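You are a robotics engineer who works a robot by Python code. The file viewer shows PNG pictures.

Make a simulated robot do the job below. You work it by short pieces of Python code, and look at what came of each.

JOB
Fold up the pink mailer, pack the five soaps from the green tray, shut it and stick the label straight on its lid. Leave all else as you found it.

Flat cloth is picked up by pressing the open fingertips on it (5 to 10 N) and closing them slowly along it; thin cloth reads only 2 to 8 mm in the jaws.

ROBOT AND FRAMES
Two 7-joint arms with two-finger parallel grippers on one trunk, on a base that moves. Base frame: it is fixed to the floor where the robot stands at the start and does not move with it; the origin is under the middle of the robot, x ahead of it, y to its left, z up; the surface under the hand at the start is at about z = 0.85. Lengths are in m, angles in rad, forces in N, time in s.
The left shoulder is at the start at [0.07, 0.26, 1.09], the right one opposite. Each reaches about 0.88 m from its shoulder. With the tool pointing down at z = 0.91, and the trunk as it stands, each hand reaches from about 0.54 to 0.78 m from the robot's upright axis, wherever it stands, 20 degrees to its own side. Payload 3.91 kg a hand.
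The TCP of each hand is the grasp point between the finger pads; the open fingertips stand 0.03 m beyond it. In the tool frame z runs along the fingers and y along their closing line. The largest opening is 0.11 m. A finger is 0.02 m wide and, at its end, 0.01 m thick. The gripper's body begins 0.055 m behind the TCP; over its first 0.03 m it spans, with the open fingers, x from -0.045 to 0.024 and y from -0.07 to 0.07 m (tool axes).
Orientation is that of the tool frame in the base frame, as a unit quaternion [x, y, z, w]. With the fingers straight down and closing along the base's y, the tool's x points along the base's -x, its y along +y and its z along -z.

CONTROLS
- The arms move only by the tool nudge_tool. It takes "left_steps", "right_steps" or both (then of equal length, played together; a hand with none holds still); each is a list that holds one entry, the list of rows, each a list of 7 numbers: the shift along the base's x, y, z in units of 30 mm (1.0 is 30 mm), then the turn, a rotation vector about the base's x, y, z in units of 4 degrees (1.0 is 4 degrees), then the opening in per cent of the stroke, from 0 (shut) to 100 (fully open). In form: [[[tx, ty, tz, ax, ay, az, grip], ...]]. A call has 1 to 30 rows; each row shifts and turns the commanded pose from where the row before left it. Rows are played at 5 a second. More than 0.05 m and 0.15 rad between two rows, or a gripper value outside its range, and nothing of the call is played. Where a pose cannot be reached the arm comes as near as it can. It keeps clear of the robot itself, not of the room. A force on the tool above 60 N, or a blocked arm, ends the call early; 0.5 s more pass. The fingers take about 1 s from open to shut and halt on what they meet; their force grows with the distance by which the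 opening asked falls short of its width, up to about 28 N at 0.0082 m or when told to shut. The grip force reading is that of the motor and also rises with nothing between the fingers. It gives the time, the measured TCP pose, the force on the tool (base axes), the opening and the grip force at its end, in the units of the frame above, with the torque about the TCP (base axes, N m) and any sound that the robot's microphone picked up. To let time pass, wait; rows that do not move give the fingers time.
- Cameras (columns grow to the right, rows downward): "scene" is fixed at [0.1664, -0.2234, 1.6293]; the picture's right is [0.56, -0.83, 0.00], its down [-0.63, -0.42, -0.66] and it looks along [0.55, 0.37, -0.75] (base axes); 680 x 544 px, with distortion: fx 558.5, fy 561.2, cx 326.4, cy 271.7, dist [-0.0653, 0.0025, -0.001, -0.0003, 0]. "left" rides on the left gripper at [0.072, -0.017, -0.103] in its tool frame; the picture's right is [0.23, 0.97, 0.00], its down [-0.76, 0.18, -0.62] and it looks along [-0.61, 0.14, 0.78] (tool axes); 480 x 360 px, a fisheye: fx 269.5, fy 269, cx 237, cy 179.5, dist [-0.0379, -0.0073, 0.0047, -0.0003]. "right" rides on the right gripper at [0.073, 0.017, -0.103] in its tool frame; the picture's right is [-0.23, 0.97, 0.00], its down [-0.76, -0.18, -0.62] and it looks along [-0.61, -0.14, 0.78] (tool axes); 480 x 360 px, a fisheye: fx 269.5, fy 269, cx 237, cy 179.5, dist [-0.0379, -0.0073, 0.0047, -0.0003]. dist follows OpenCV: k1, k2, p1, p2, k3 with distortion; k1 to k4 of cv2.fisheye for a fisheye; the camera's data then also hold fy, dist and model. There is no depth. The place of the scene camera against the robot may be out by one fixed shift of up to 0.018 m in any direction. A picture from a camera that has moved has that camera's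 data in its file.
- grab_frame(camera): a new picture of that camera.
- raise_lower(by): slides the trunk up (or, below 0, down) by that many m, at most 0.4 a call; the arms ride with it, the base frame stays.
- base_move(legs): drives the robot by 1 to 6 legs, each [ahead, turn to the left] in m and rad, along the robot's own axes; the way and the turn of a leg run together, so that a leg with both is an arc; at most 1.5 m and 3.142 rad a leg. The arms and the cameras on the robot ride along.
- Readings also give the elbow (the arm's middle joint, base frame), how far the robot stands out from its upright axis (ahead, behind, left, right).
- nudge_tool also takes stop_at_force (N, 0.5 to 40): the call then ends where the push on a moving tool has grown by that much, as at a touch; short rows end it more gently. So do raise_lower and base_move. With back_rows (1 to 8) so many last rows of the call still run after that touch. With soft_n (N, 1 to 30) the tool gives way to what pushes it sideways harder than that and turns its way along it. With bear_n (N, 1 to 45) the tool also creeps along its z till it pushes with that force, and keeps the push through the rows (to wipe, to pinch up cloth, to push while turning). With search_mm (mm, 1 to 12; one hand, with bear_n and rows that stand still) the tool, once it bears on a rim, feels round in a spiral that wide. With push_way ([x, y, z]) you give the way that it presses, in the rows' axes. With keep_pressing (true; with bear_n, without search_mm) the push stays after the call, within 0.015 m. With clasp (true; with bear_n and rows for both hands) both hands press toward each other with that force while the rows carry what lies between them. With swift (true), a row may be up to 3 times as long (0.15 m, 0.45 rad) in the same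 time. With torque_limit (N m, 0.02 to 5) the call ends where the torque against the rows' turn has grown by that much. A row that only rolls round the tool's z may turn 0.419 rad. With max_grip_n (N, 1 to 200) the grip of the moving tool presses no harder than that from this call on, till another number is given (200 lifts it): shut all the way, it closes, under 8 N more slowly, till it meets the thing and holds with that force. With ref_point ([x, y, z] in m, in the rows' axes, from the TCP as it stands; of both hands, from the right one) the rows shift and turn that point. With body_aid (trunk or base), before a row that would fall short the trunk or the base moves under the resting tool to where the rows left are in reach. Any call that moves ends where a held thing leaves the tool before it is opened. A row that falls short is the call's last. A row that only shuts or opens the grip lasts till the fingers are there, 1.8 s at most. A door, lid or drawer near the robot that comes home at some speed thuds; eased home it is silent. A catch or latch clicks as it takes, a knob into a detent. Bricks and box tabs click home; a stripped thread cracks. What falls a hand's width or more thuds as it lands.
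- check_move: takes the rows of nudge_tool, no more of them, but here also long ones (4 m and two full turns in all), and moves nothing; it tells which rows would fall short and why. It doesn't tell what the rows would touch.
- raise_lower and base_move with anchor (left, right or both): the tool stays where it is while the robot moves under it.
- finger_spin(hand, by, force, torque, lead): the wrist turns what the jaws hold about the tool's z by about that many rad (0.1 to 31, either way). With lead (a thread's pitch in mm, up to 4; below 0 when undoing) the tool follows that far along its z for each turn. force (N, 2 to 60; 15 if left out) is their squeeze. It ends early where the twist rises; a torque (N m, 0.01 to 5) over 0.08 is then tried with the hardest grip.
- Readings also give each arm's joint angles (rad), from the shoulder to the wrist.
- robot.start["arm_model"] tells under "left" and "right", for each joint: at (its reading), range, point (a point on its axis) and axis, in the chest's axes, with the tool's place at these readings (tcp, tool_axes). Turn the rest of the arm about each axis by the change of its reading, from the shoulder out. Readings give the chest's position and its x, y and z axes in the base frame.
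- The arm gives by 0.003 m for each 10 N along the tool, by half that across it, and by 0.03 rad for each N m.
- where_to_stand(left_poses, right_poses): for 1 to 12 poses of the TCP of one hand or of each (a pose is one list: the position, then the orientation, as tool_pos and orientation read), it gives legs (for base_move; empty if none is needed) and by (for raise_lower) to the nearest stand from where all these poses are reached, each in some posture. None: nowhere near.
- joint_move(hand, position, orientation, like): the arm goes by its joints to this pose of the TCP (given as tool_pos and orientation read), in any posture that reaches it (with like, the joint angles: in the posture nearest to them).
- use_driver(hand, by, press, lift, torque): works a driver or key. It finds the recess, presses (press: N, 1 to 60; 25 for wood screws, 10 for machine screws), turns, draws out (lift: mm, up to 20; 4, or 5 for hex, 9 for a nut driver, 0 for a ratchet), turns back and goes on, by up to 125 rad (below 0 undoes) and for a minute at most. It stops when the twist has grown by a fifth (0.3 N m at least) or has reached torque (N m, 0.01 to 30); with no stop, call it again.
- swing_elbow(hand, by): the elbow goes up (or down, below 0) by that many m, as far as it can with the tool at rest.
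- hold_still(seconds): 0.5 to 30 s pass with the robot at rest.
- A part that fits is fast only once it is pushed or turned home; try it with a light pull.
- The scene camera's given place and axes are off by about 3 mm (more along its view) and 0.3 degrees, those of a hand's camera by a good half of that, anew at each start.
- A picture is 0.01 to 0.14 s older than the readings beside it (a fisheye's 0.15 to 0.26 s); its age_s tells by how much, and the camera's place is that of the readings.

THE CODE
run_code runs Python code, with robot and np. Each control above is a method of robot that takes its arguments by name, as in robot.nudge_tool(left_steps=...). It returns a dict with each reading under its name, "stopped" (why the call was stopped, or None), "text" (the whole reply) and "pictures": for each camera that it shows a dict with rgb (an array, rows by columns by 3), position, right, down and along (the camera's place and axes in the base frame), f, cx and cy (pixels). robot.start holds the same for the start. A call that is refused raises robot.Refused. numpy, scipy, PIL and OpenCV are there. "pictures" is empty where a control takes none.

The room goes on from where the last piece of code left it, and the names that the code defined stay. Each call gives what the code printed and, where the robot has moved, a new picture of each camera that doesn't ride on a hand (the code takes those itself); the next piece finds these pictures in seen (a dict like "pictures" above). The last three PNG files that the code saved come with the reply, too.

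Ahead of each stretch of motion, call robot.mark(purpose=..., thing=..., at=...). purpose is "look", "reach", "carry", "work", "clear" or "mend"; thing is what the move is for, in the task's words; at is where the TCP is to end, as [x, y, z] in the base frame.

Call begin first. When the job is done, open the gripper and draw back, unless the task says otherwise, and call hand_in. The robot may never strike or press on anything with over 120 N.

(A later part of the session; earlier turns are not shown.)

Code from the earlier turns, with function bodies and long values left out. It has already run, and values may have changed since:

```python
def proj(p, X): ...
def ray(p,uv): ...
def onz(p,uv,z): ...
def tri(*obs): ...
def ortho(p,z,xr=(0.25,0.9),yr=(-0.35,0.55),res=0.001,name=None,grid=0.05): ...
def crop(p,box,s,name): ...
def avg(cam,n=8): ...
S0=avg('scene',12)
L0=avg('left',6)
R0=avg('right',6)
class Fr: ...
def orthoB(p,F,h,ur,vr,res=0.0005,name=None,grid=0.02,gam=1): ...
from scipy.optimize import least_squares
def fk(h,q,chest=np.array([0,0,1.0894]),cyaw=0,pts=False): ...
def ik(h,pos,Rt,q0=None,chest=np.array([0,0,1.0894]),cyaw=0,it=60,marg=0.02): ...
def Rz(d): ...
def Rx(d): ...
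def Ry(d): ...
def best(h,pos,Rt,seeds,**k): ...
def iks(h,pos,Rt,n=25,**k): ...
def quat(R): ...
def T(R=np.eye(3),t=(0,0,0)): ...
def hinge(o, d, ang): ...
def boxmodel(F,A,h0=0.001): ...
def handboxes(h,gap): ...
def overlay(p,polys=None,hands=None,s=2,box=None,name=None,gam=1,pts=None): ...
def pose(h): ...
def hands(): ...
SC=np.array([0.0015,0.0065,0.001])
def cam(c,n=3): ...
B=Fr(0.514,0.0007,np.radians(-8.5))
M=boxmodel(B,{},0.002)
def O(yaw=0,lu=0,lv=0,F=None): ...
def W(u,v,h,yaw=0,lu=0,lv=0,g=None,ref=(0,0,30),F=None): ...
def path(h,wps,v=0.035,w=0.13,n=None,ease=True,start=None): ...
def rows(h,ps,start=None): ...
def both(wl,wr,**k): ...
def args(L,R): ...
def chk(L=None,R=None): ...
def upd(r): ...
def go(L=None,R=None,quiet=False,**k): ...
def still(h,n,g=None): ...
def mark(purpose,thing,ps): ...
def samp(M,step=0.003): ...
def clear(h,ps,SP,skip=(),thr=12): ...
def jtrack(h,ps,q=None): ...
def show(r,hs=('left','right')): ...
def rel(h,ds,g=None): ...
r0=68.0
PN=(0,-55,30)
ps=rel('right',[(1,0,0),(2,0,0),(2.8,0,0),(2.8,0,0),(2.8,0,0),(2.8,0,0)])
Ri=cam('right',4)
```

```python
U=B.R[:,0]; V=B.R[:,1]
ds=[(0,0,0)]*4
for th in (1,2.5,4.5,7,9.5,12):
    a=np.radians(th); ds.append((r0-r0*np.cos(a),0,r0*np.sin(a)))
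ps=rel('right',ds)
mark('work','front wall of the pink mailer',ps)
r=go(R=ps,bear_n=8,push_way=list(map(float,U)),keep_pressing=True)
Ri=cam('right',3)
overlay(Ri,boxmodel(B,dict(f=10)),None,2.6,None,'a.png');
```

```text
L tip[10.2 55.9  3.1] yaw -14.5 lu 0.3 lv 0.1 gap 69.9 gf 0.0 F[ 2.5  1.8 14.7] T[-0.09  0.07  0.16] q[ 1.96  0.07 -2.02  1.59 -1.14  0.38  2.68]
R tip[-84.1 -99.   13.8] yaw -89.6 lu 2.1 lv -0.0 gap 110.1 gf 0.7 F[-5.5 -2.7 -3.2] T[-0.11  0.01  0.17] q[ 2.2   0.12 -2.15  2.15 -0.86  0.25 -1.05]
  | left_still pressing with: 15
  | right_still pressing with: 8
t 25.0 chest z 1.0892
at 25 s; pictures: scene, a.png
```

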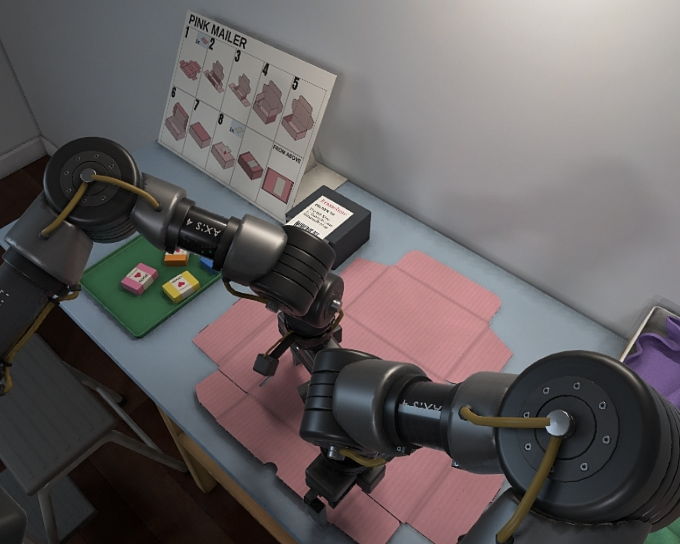

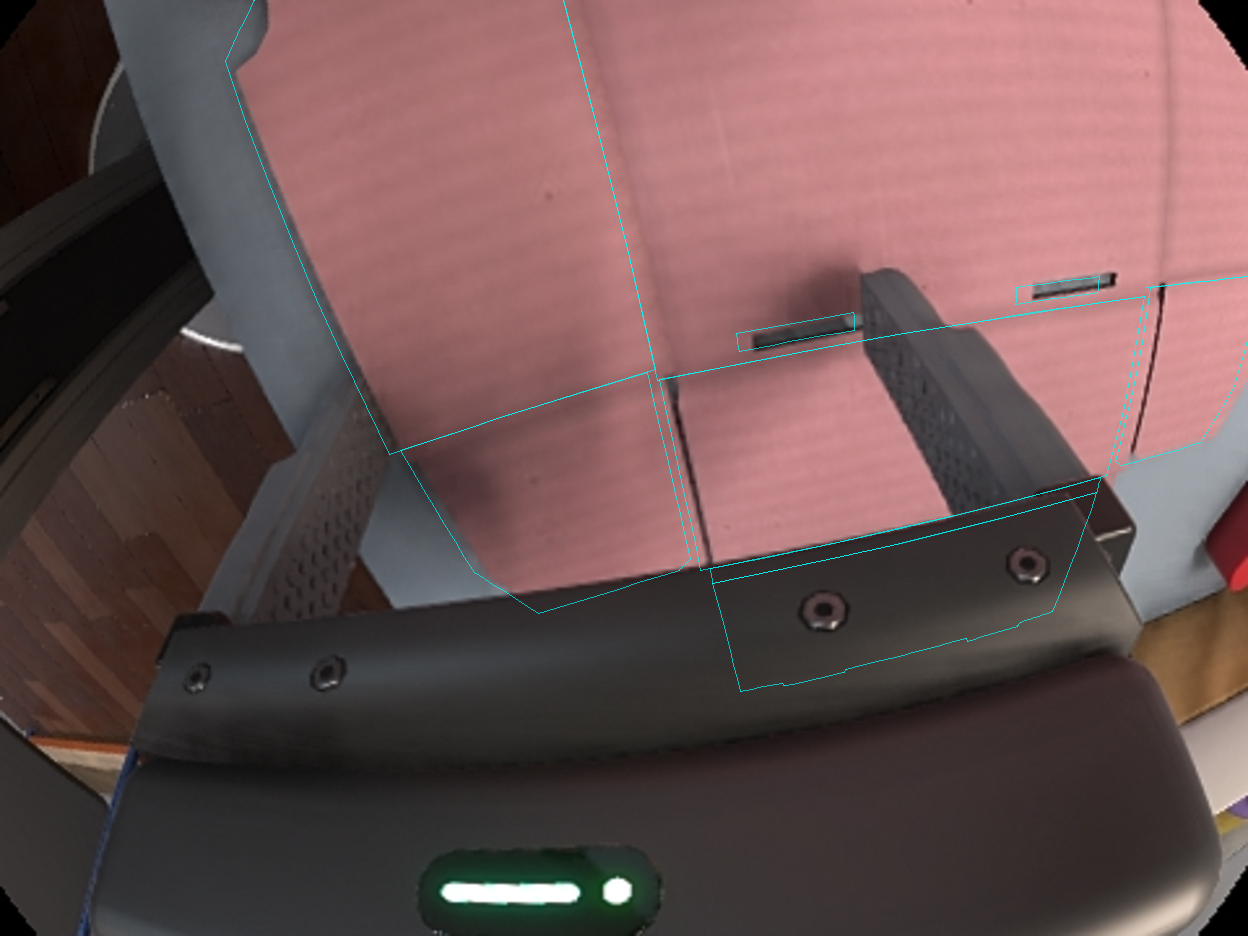

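```python
S=cam('scene',4); Li=cam('left',3); Ri=cam('right',3)
M=boxmodel(B,{},0.002)
overlay(S,M,None,3.6,(170,230,540,544),'a.png'); overlay(Li,M,None,2.6,None,'b.png'); overlay(Ri,M,None,2.6,None,'c.png');
```

```text
at 25 s; pictures: a.png, b.png, c.png
```

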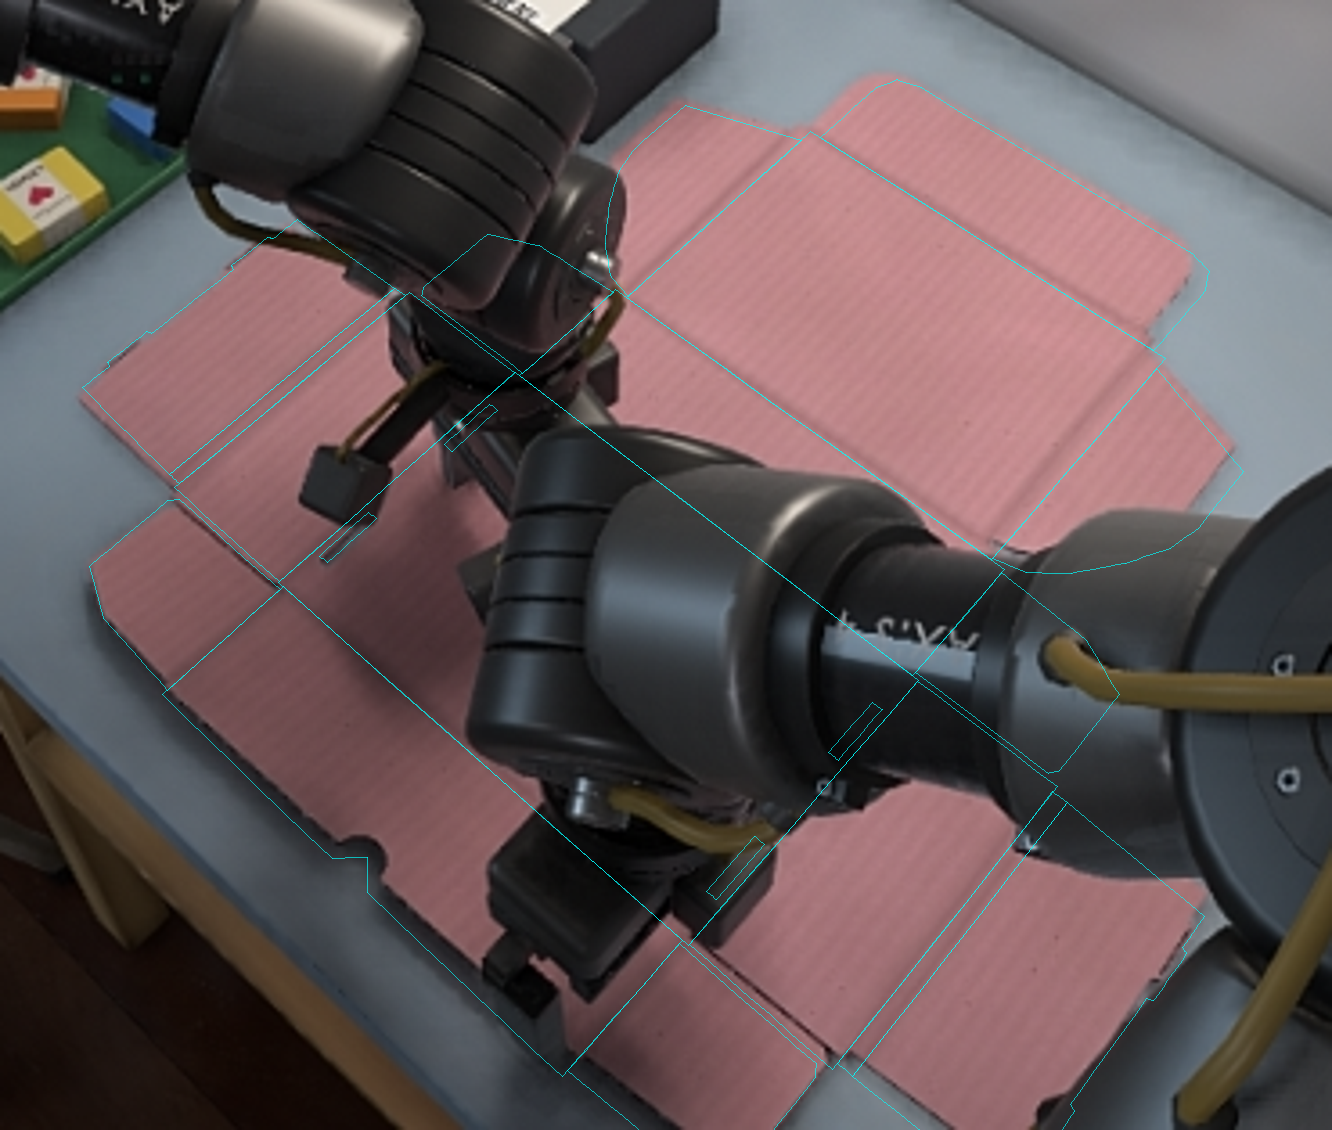

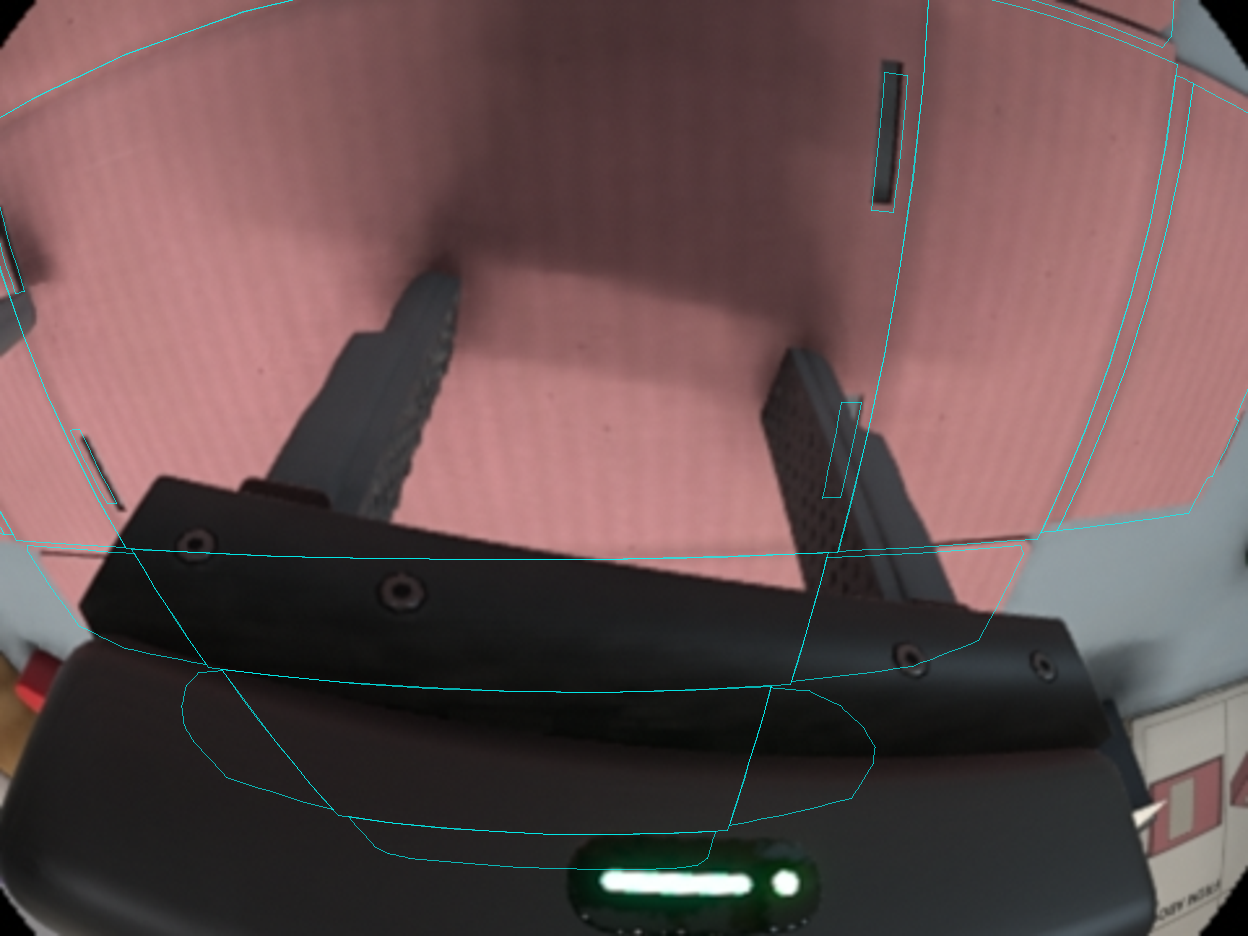

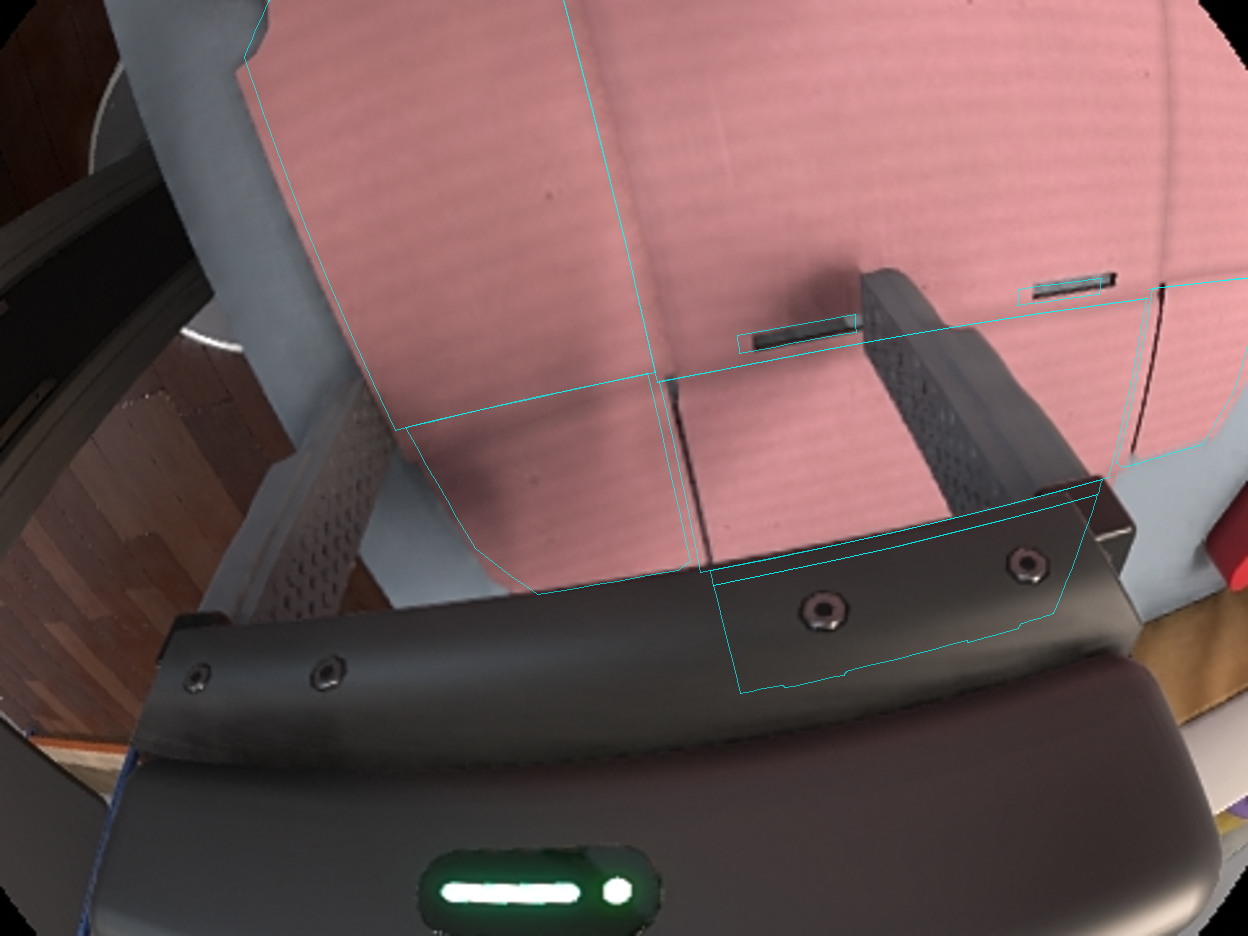

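```python
robot.mark(purpose='work',thing='pink mailer (hold the base down)',at=list(map(float,pose('left')[0])))
r=go(L=still('left',4),bear_n=30,keep_pressing=True)
def pt(h,ref,F=None):
    p,R=pose(h); return (F or B).l(p+R@np.array(ref)/1000)*1000
c=pt('right',PN); print(c)
hu,hh=c[0]+67*np.cos(np.arcsin((c[2]-1)/67)),1.0
th0=np.degrees(np.arcsin((c[2]-1)/67)); print(hu,th0)
ds=[]
for th in np.linspace(th0,42,9)[1:]:
    a=np.radians(th); ds.append((hu-67*np.cos(a)-c[0],0,hh+67*np.sin(a)-c[2]))
ps=rel('right',ds)
mark('work','front wall of the pink mailer',ps)
r=go(R=ps,bear_n=6,push_way=list(map(float,U)))
print(pt('right',PN))
Ri=cam('right',3)
overlay(Ri,boxmodel(B,dict(f=42)),None,2.6,None,'a.png');
```

```text
L tip[10.4 55.9  3. ] yaw -14.3 lu 0.5 lv 0.1 gap 69.9 gf 0.1 F[ 2.2  2.  28.4] T[0.01 0.1  0.18] q[ 1.96  0.07 -2.02  1.58 -1.14  0.38  2.68]
R tip[-82.2 -99.6  15.2] yaw -89.6 lu 2.1 lv -0.0 gap 110.1 gf 0.2 F[-7.8 -4.1 -1.5] T[-0.09  0.12  0.23] q[ 2.2   0.12 -2.15  2.14 -0.86  0.26 -1.06]
  | left_mean force: [1.89, 1.49, 25.27]
  | left_still pressing with: 30
  | right_mean force: [-6.32, -1.63, -2.29]
  | right_still pressing with: 8
t 26.0 chest z 1.0894
[-137.1471011   -99.97560552   13.19187504]
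-71.26570627931544 10.484427831935532
L tip[10.3 55.8  3. ] yaw -14.3 lu 0.3 lv 0.1 gap 69.9 gf 0.1 F[ 0.4  1.5 29.6] T[0.09 0.07 0.19] q[ 1.96  0.07 -2.02  1.58 -1.14  0.38  2.68]
R tip[-62.9 -97.5  49. ] yaw -89.9 lu 2.4 lv -0.3 gap 110.0 gf 0.0 F[ 0.3 -1.  -0.1] T[-0.03 -0.    0.01] q[ 2.26  0.15 -2.13  2.08 -0.88  0.36 -1.12]
  | left_still pressing with: 30
t 28.0 chest z 1.0887
[-117.85868019  -97.53169819   46.71185407]
at 28 s; pictures: scene, a.png
```

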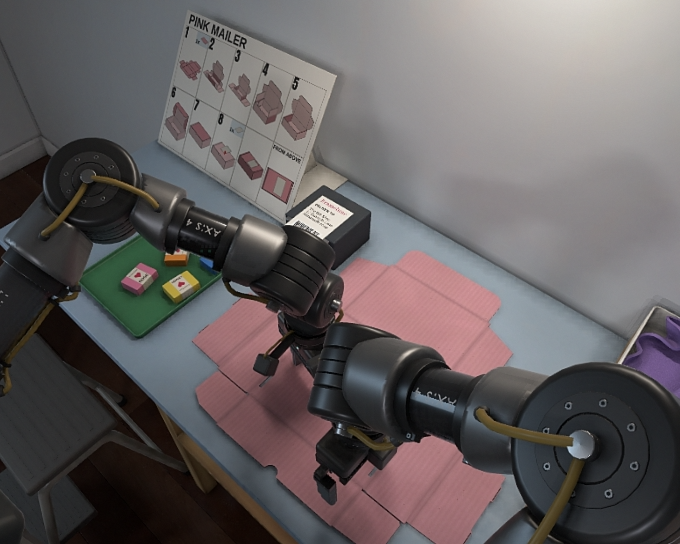

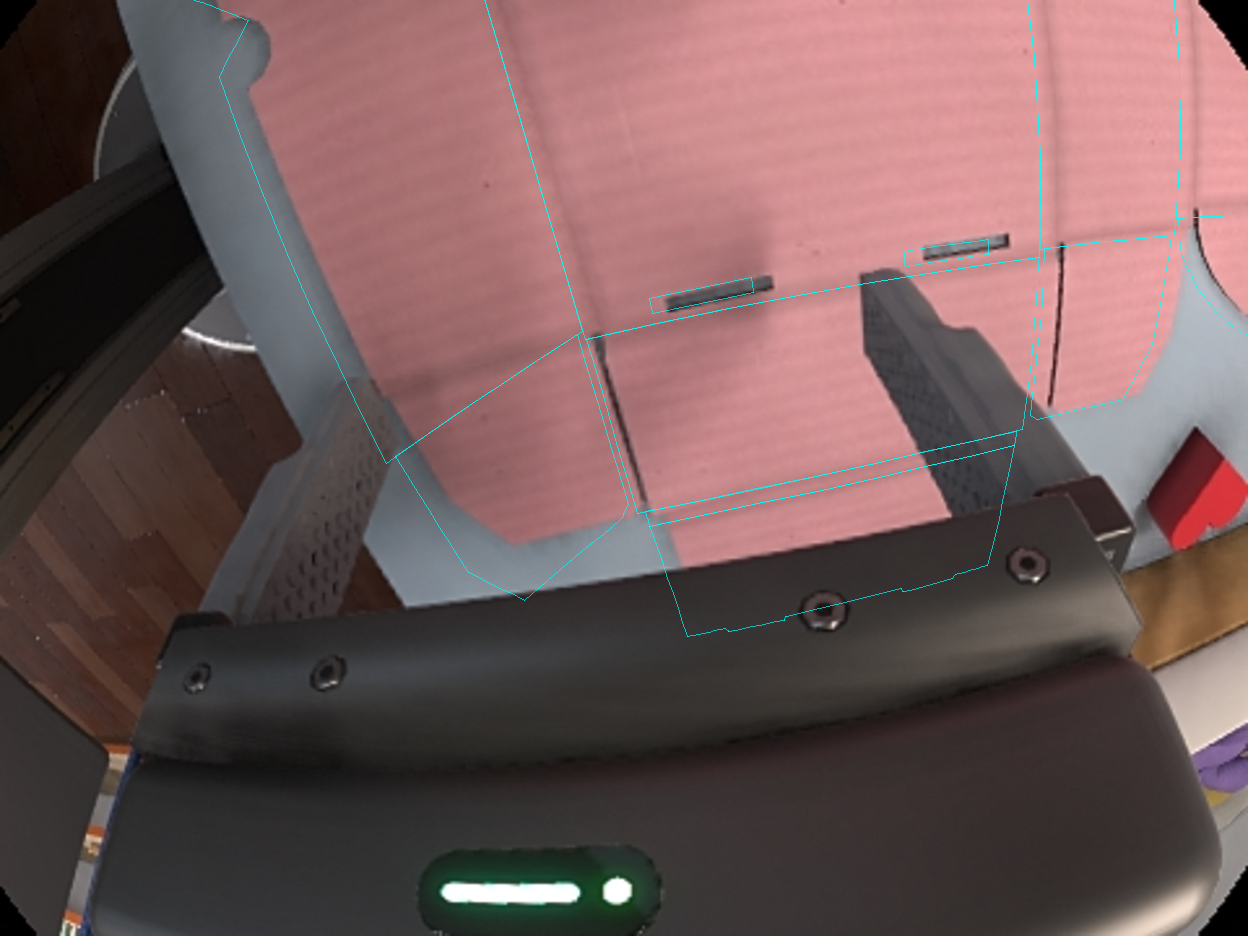

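```python
from scipy.ndimage import map_coordinates, gaussian_filter
def pink(p):
    a=p['rgb'].astype(float)+8; return gaussian_filter((a[...,0]-a[...,1])/(a.sum(-1)/3),0.6)
FREE={'f':[1,4],'eFL':[2,3,4],'eFR':[2,3,4],'eBL':[2,3,4],'eBR':[2,3,4],'tuck':[0,1,2,3,4,5,6],'dL':[1,2,3,4,5,6],'dR':[1,2,3,4,5,6],'iL':[0,5,10,1,9],'iR':[0,5,10,1,9]}
def edgepts(M,free=FREE):
    X=[];D=[];C=[];N=[]
    for n,es in free.items():
        pl=M[n]; c=pl.mean(0)
        for e in es:
            a,b=pl[e],pl[(e+1)%len(pl)]; k=max(1,int(round(EL[(n,e)]/0.008)))
            for t in (np.arange(k)+0.5)/k: X.append(a+(b-a)*t); D.append((b-a)/np.linalg.norm(b-a)); C.append(c); N.append(n)
    return np.array(X),np.array(D),np.array(C),N
_M=boxmodel(B,{}); EL={(n,e):np.linalg.norm(pl[e]-pl[(e+1)%len(pl)]) for n,pl in _M.items() for e in range(len(pl))}
def efit(ims,F,A,names=(),pos=True,rng_=(12,8,5,3,3),free=FREE,h0=0.002,verbose=True):
    A=dict(A); x=np.r_[0,0,0,[A.get(n,0) for n in names]]
    def mk(x):
        a=dict(A); a.update(dict(zip(names,x[3:])))
        return (Fr(F.o[0]+x[0]/1000,F.o[1]+x[1]/1000,F.yaw+np.radians(x[2])) if pos else F),a
    PK=[pink(p) for p in ims]; BR=[p['rgb'].astype(float).mean(-1) for p in ims]
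    for w in rng_:
        X,D,C,N=edgepts(boxmodel(*mk(x),h0),free); obs=[]
        for p,pk,br in zip(ims,PK,BR):
            uv=proj(p,X); t=proj(p,X+D*0.002)-uv; t/=np.linalg.norm(t,axis=1,keepdims=True)+1e-9; n=np.c_[-t[:,1],t[:,0]]
            n*=np.sign(((uv-proj(p,X+(C-X)*0.1))*n).sum(1))[:,None]
            ss=np.arange(-w-4,w+4.01,0.25); Q=uv[:,None]+n[:,None]*ss[None,:,None]
            ok=(Q[...,0].min(1)>1)&(Q[...,1].min(1)>1)&(Q[...,0].max(1)<pk.shape[1]-2)&(Q[...,1].max(1)<pk.shape[0]-2)
            pr=map_coordinates(pk,[Q[...,1],Q[...,0]],order=1); bb=map_coordinates(br,[Q[...,1],Q[...,0]],order=1)
            g=pr[:,:-6]-pr[:,6:]; g[:,:13]=0; g[:,-13:]=0; j=g.argmax(1)+3; ar=np.arange(len(j))
            ok&=(g.max(1)>0.12)&(pr[ar,np.maximum(j-12,0)]>0.25)&(pr[ar,np.minimum(j+14,len(ss)-1)]<0.05)&(bb[ar,np.minimum(j+14,len(ss)-1)]>0.55*bb[ar,np.maximum(j-12,0)])
            obs.append((p,np.where(ok)[0],(uv+n*ss[j][:,None])[ok],n[ok]))
        def res(x):
            X=edgepts(boxmodel(*mk(x),h0),free)[0]
            return np.concatenate([((proj(p,X[i])-q)*n).sum(1) for p,i,q,n in obs if len(i)]+[x[:3]*0.01,(x[3:]-x0[3:])*0.01])
        x0=x.copy(); s=least_squares(res,x,loss='soft_l1',f_scale=0.6,diff_step=None); x=s.x
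    F2,a=mk(x)
    if verbose: print('fit',x.round(2),'n',[len(o[1]) for o in obs],'rms',np.median(np.abs(s.fun)).round(2),'->',F2.o.round(4),np.degrees(F2.yaw).round(2))
    return F2,a
S=cam('scene',4); Li=cam('left',3); Ri=cam('right',3)
efit([S0|{'position':S0['position']+SC}],B,{},['f']); efit([R0],B,{},['f']); efit([L0],B,{},[])
B1,a=efit([S],B,{},['f']); efit([Ri],B1,{},['f']); B1,a=efit([S,Ri,Li],B1,{},['f'])
M=boxmodel(B1,a,0.002)
overlay(S,M,None,3.6,(170,230,540,544),'a.png'); overlay(Ri,M,None,2.6,None,'c.png');
```

```text
fit [ 0.26  0.84  0.72 -2.94] n [162] rms 0.26 -> [0.5143 0.0015 0.85  ] -7.78
fit [-0.49  0.01  0.23 -7.16] n [88] rms 0.24 -> [0.5135 0.0007 0.85  ] -8.27
fit [-0.37  0.55  0.41] n [23] rms 0.02 -> [0.5136 0.0012 0.85  ] -8.09
fit [ 2.64  0.62  1.67 -1.46] n [144] rms 0.28 -> [0.5166 0.0013 0.85  ] -6.83
fit [ 1.95 -0.61 -0.84  8.36] n [49] rms 0.76 -> [0.5186 0.0007 0.85  ] -7.67
fit [-1.19 -0.35 -0.05  3.65] n [144, 50, 22] rms 0.49 -> [0.5154 0.001  0.85  ] -6.87
at 28 s; pictures: a.png, c.png
```

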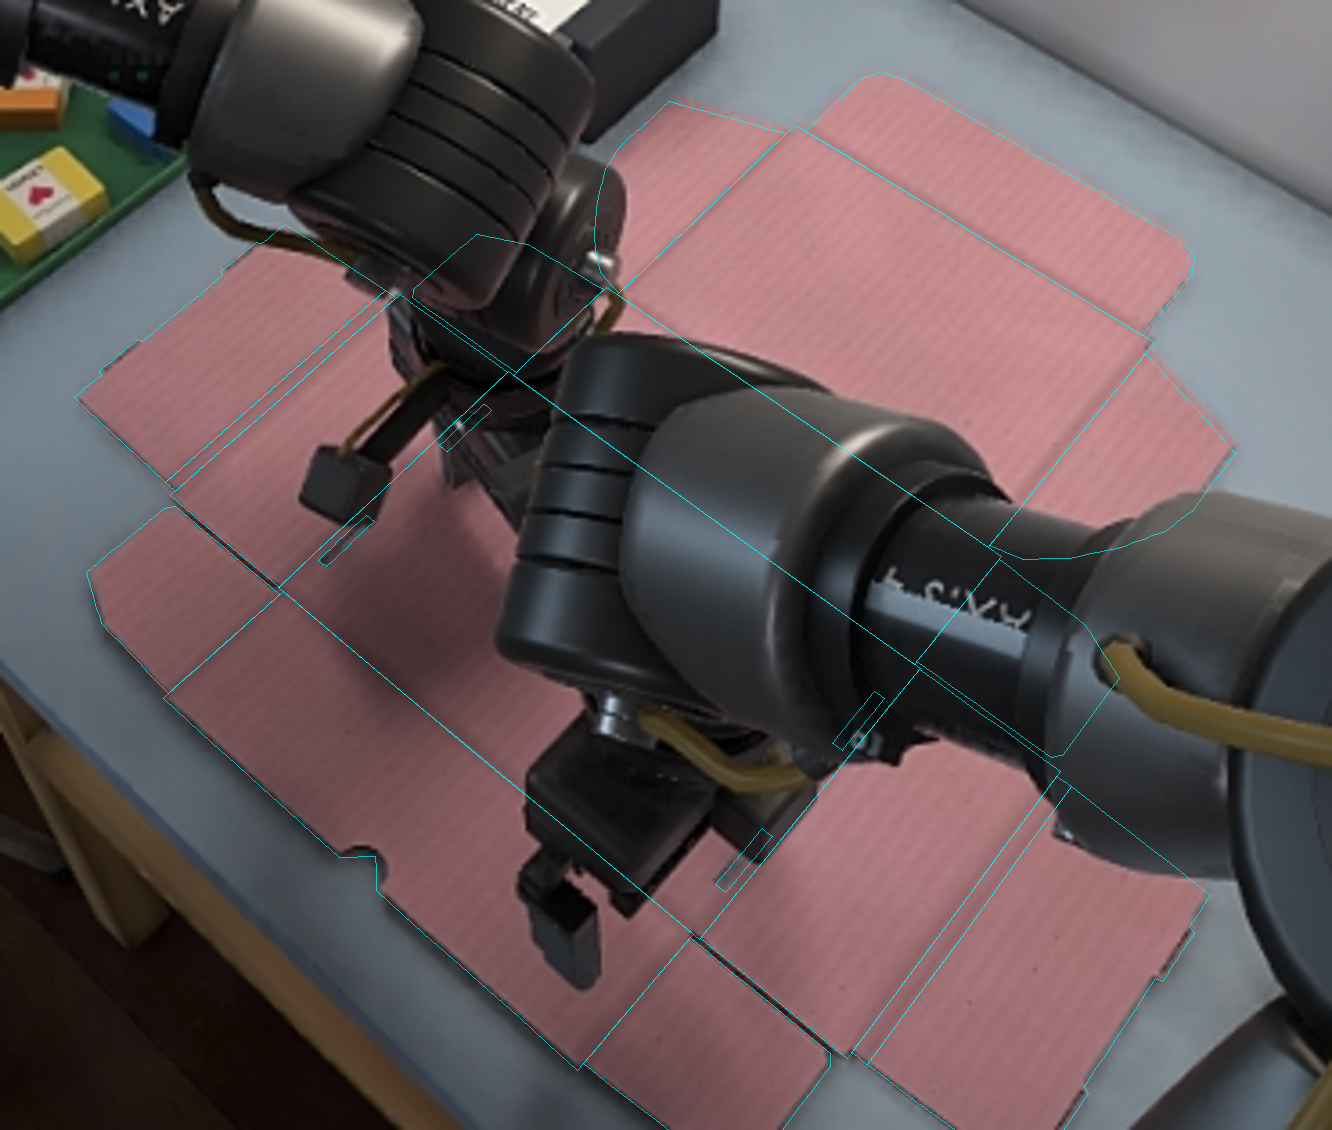

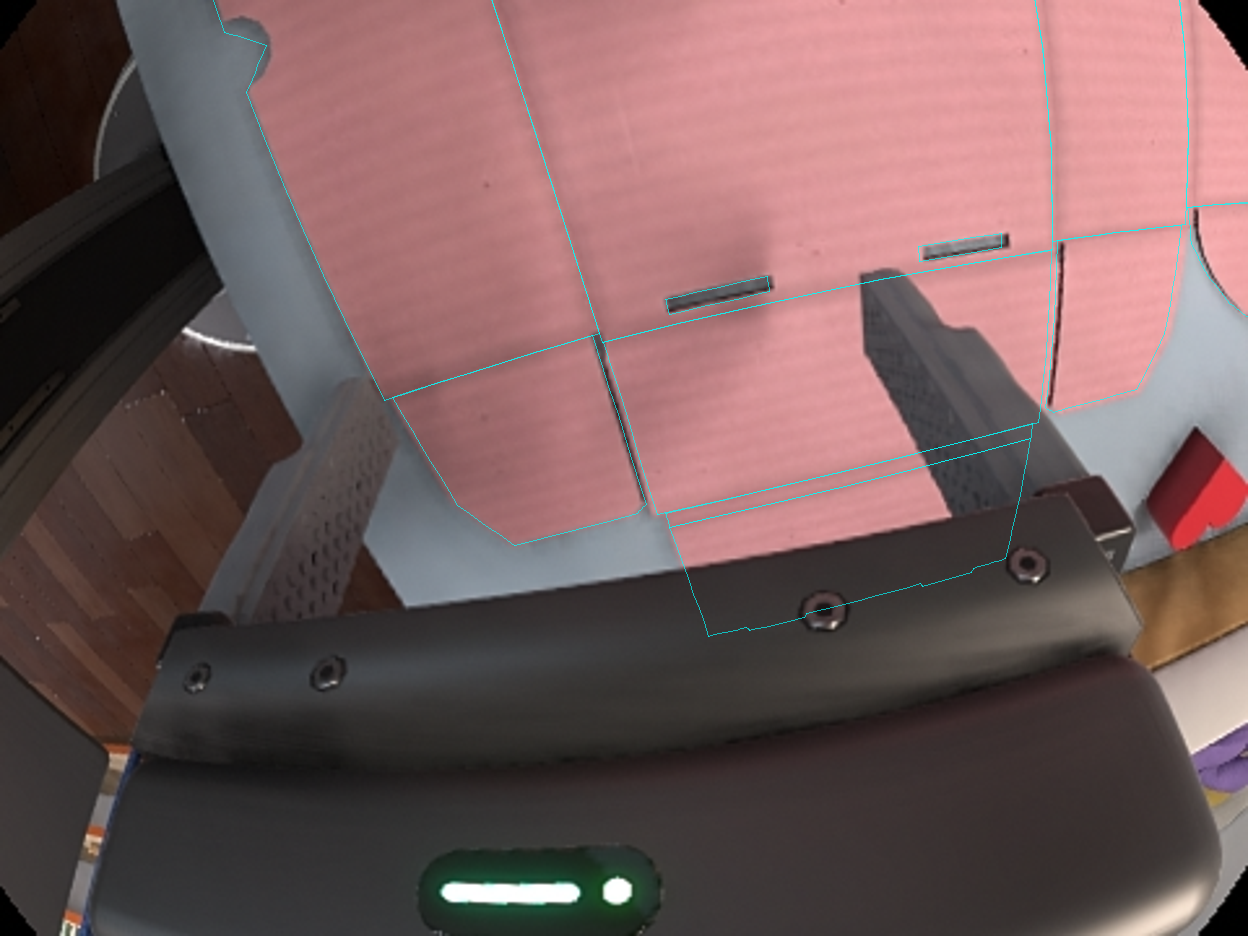

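```python
B=Fr(0.516,0.001,np.radians(-7.2)); U=B.R[:,0]; V=B.R[:,1]
ds=[(0,0,0)]*2+[(-58*s,0,0) for s in (0.04,0.14,0.28,0.43,0.58,0.73,0.86,0.96,1.0)]
ps=rel('left',ds)
chk(L=ps)
mark('carry','pink mailer',ps)
r=go(L=ps,bear_n=10,keep_pressing=True)
S=cam('scene',4); Ri=cam('right',3)
B1=Fr(B.o[0]-0.058*U[0],B.o[1]-0.058*U[1],B.yaw)
efit([S],B1,{}); efit([Ri],B1,{})
B1,a=efit([S,Ri],B1,{})
M=boxmodel(B1,a,0.002)
overlay(S,M,None,3.2,(130,230,540,544),'a.png'); overlay(Ri,M,None,2.6,None,'c.png');
```

```text
check 11 rows: every row is in reach
L tip[-48.3  55.3   1.9] yaw -16.3 lu -0.0 lv -0.0 gap 69.9 gf 0.0 F[4.1 0.7 8.1] T[-0.02 -0.06  0.03] q[ 1.97  0.14 -1.94  1.85 -1.16  0.3   2.86]
R tip[-64.3 -96.5  47.7] yaw -91.2 lu 2.2 lv -0.4 gap 110.0 gf 0.1 F[ 0.6 -0.  -0.3] T[0.   0.   0.02] q[ 2.26  0.15 -2.13  2.08 -0.88  0.36 -1.12]
  | left_still pressing with: 10
t 30.7 chest z 1.0881
fit [39.99 -3.54  1.3 ] n [144] rms 0.4 -> [0.4984 0.0047 0.85  ] -5.9
fit [36.53 -4.39  1.42] n [50] rms 0.48 -> [0.495  0.0039 0.85  ] -5.78
fit [39.06 -3.98  1.19] n [142, 50] rms 0.5 -> [0.4975 0.0043 0.85  ] -6.01
at 31 s; pictures: scene, a.png, c.png
```

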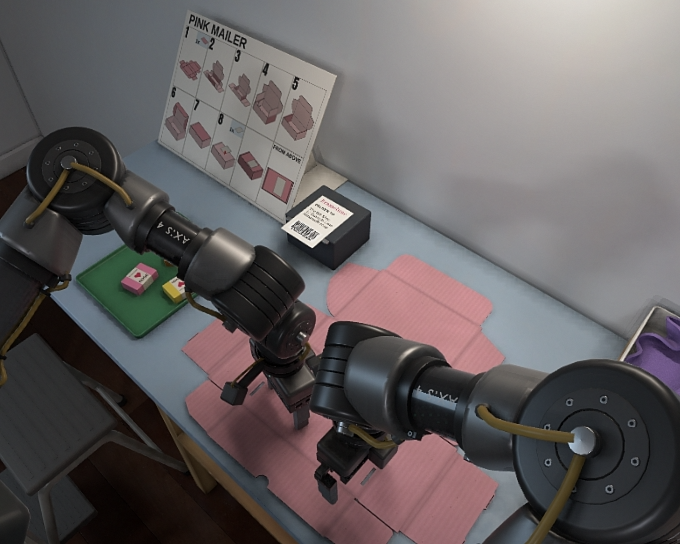

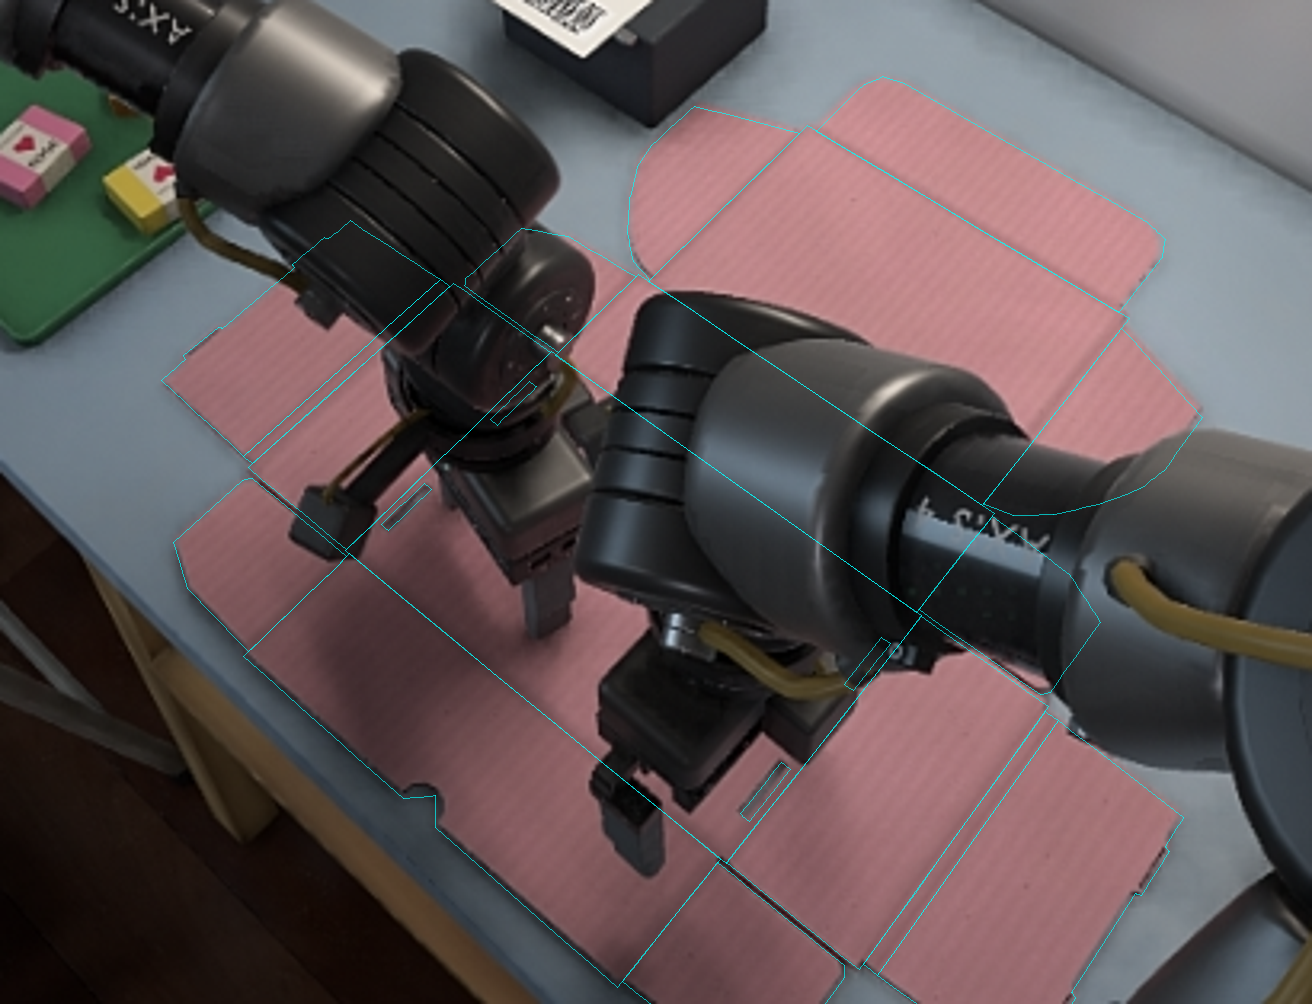

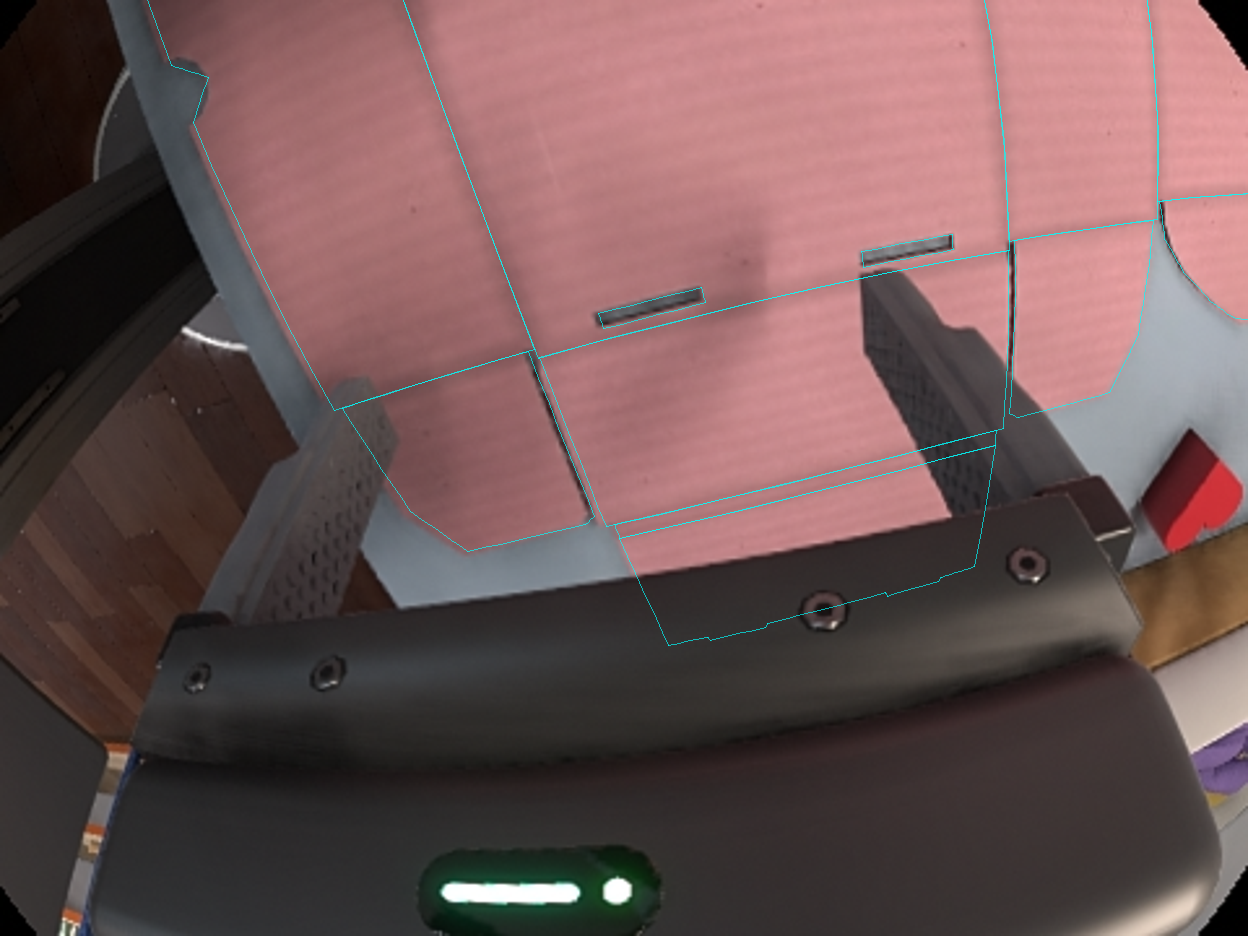

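```python
B=B1; U=B.R[:,0]; V=B.R[:,1]
orthoB(Ri,B,0.0,(-0.22,0.30),(-0.40,0.12),0.0005,'a.png')
orthoB(S,B,0.0,(-0.22,0.40),(-0.40,0.45),0.0007,'b.png')
print(pt('left',(0,0,30)),pt('right',(0,0,30)))
```

```text
[-28.42530729  54.93090616   1.9       ] [-47.52252533 -96.45926588  47.72214383]
at 31 s; pictures: a.png, b.png
```

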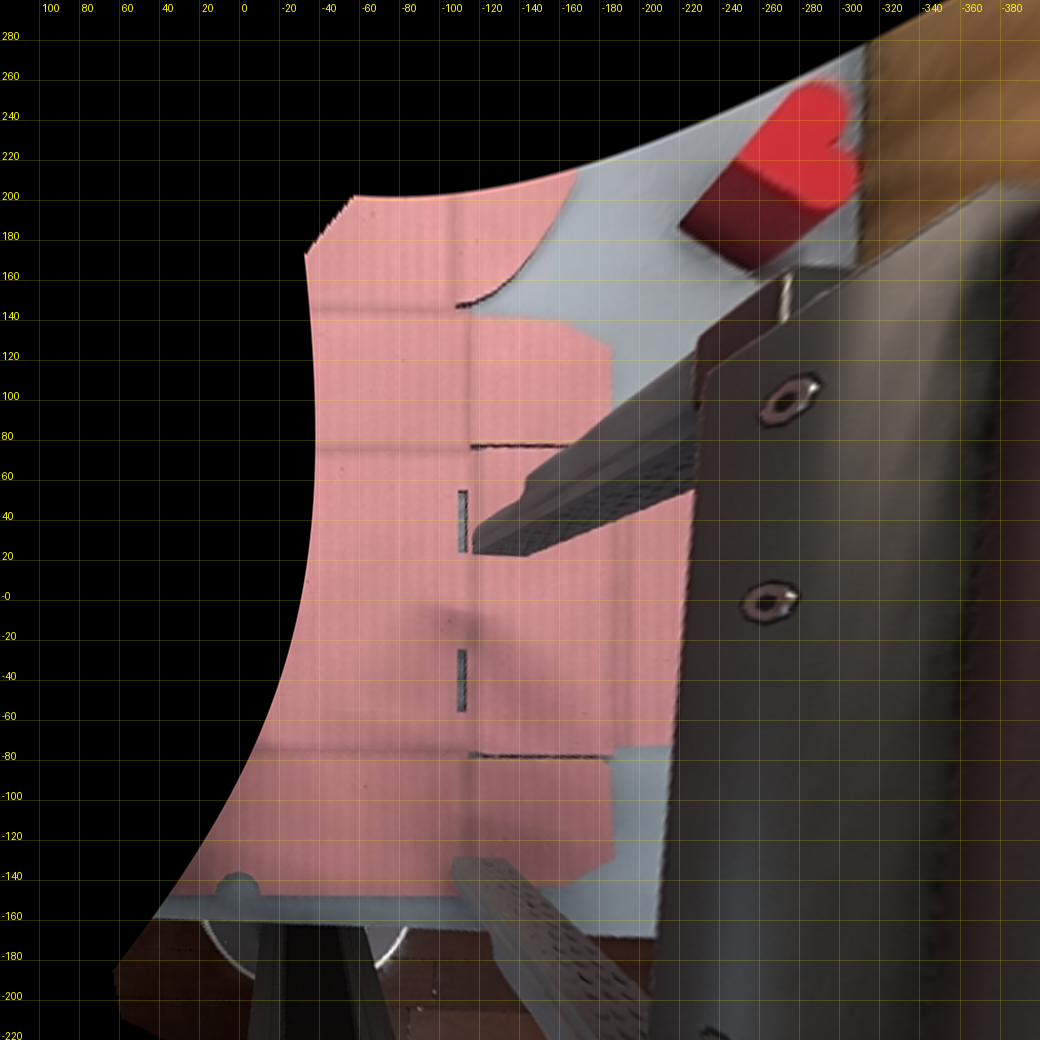

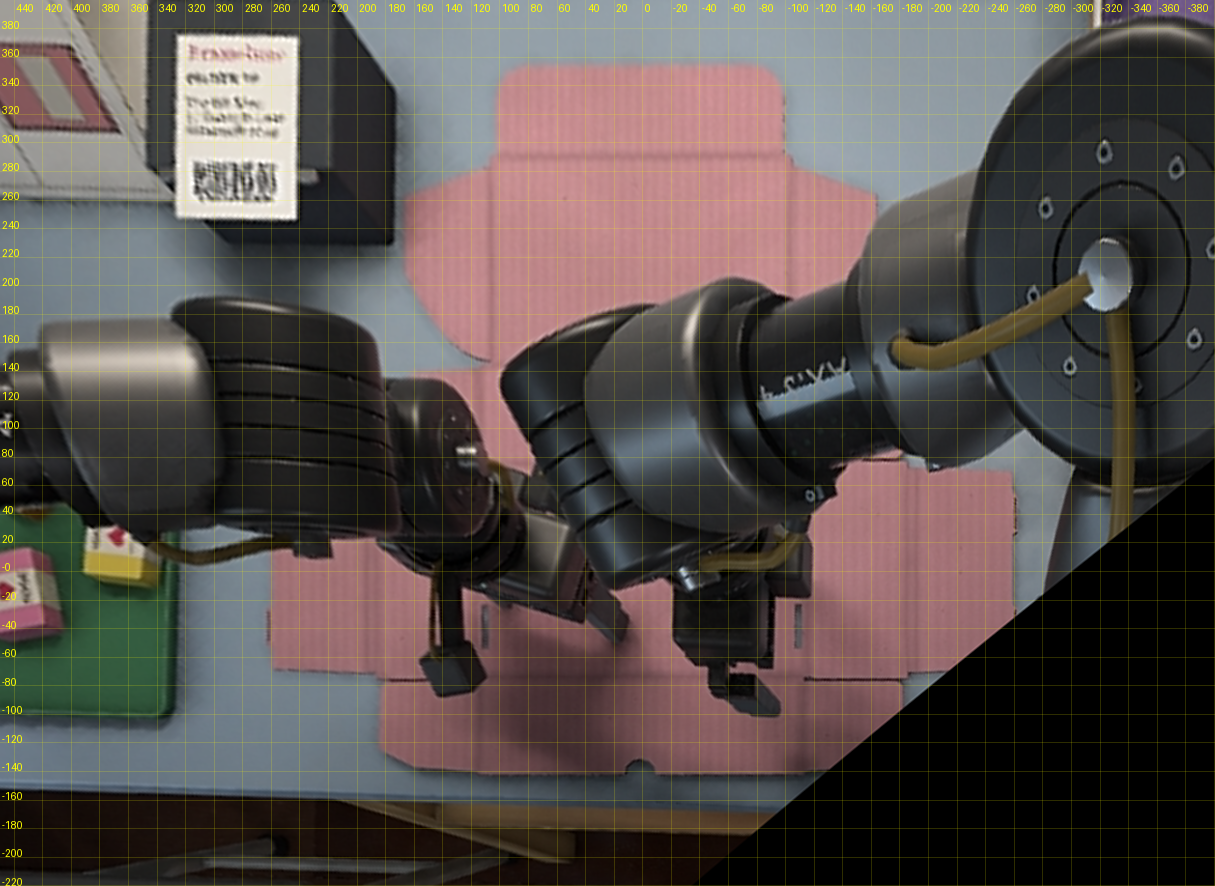

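```python
PF=(0,55,30)
La,Ra=both([W(-20,70,22,-17,g=60),W(80,215,22,-17,g=4),W(90,225,0.2,-17,g=4)],[W(55,-190,25,-90,-2.3,ref=PF),W(78,-207,0.2,-90,-2.3,ref=PF)])
Lb=[W(90+(55-90)*s,225,0.2,-17,g=4) for s in (0.08,0.22,0.4,0.58,0.76,0.92,1)]
Rb=[W(78+(16.5-78)*s,-207,0.2,-90,-2.3,ref=PF,g=110) for s in (0.08,0.22,0.4,0.58,0.76,0.92,1)]
chk(La+Lb,Ra+Rb)
B2=Fr(*B.w((-0.042,-0.002,0))[:2],B.yaw-np.radians(3.5))
P30=(0,-30,30)
Lc=[W(8,55,6,-15,g=90,F=B2)]*4
for lu in (30,40):
  Rc=[W(-150,-75,20,-90,lu,g=60,ref=P30,F=B2),W(-150,-75,-15,-90,lu,g=60,ref=P30,F=B2),W(-100,-75,40,-90,lu,g=60,ref=P30,F=B2),W(-45,-75,40,-90,lu,g=60,ref=P30,F=B2)]
  chk(Lc,Rc)
Rc=[W(100,-113,40,-90,0,g=110,ref=PF,F=B2),W(200,-113,10,-90,-2,g=110,ref=PF,F=B2),W(292,-113,0,-90,-2.3,g=110,ref=PF,F=B2),W(292,-113,0,-90,-2.3,g=110,ref=PF,F=B2)]
chk(Lc,Rc)
```

```text
check 16 rows: every row is in reach
check 4 rows: right hand would fall short: row 1, 2, 3 (row 1: the arm would meet the robot's body; short by 0.03 m and 0.105 rad; another posture of the arm reaches the last pose; with body_aid the robot looks for a place from which the rows are in reach)
check 4 rows: right hand would fall short: row 1, 2, 3, 4 (row 1: the arm would meet the robot's body; short by 0.052 m and 0.244 rad; the last pose is in reach with the trunk moved by -0.05 m; with body_aid the robot looks for a place from which the rows are in reach)
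check 4 rows: every row is in reach
at 31 s; pictures: scene
```

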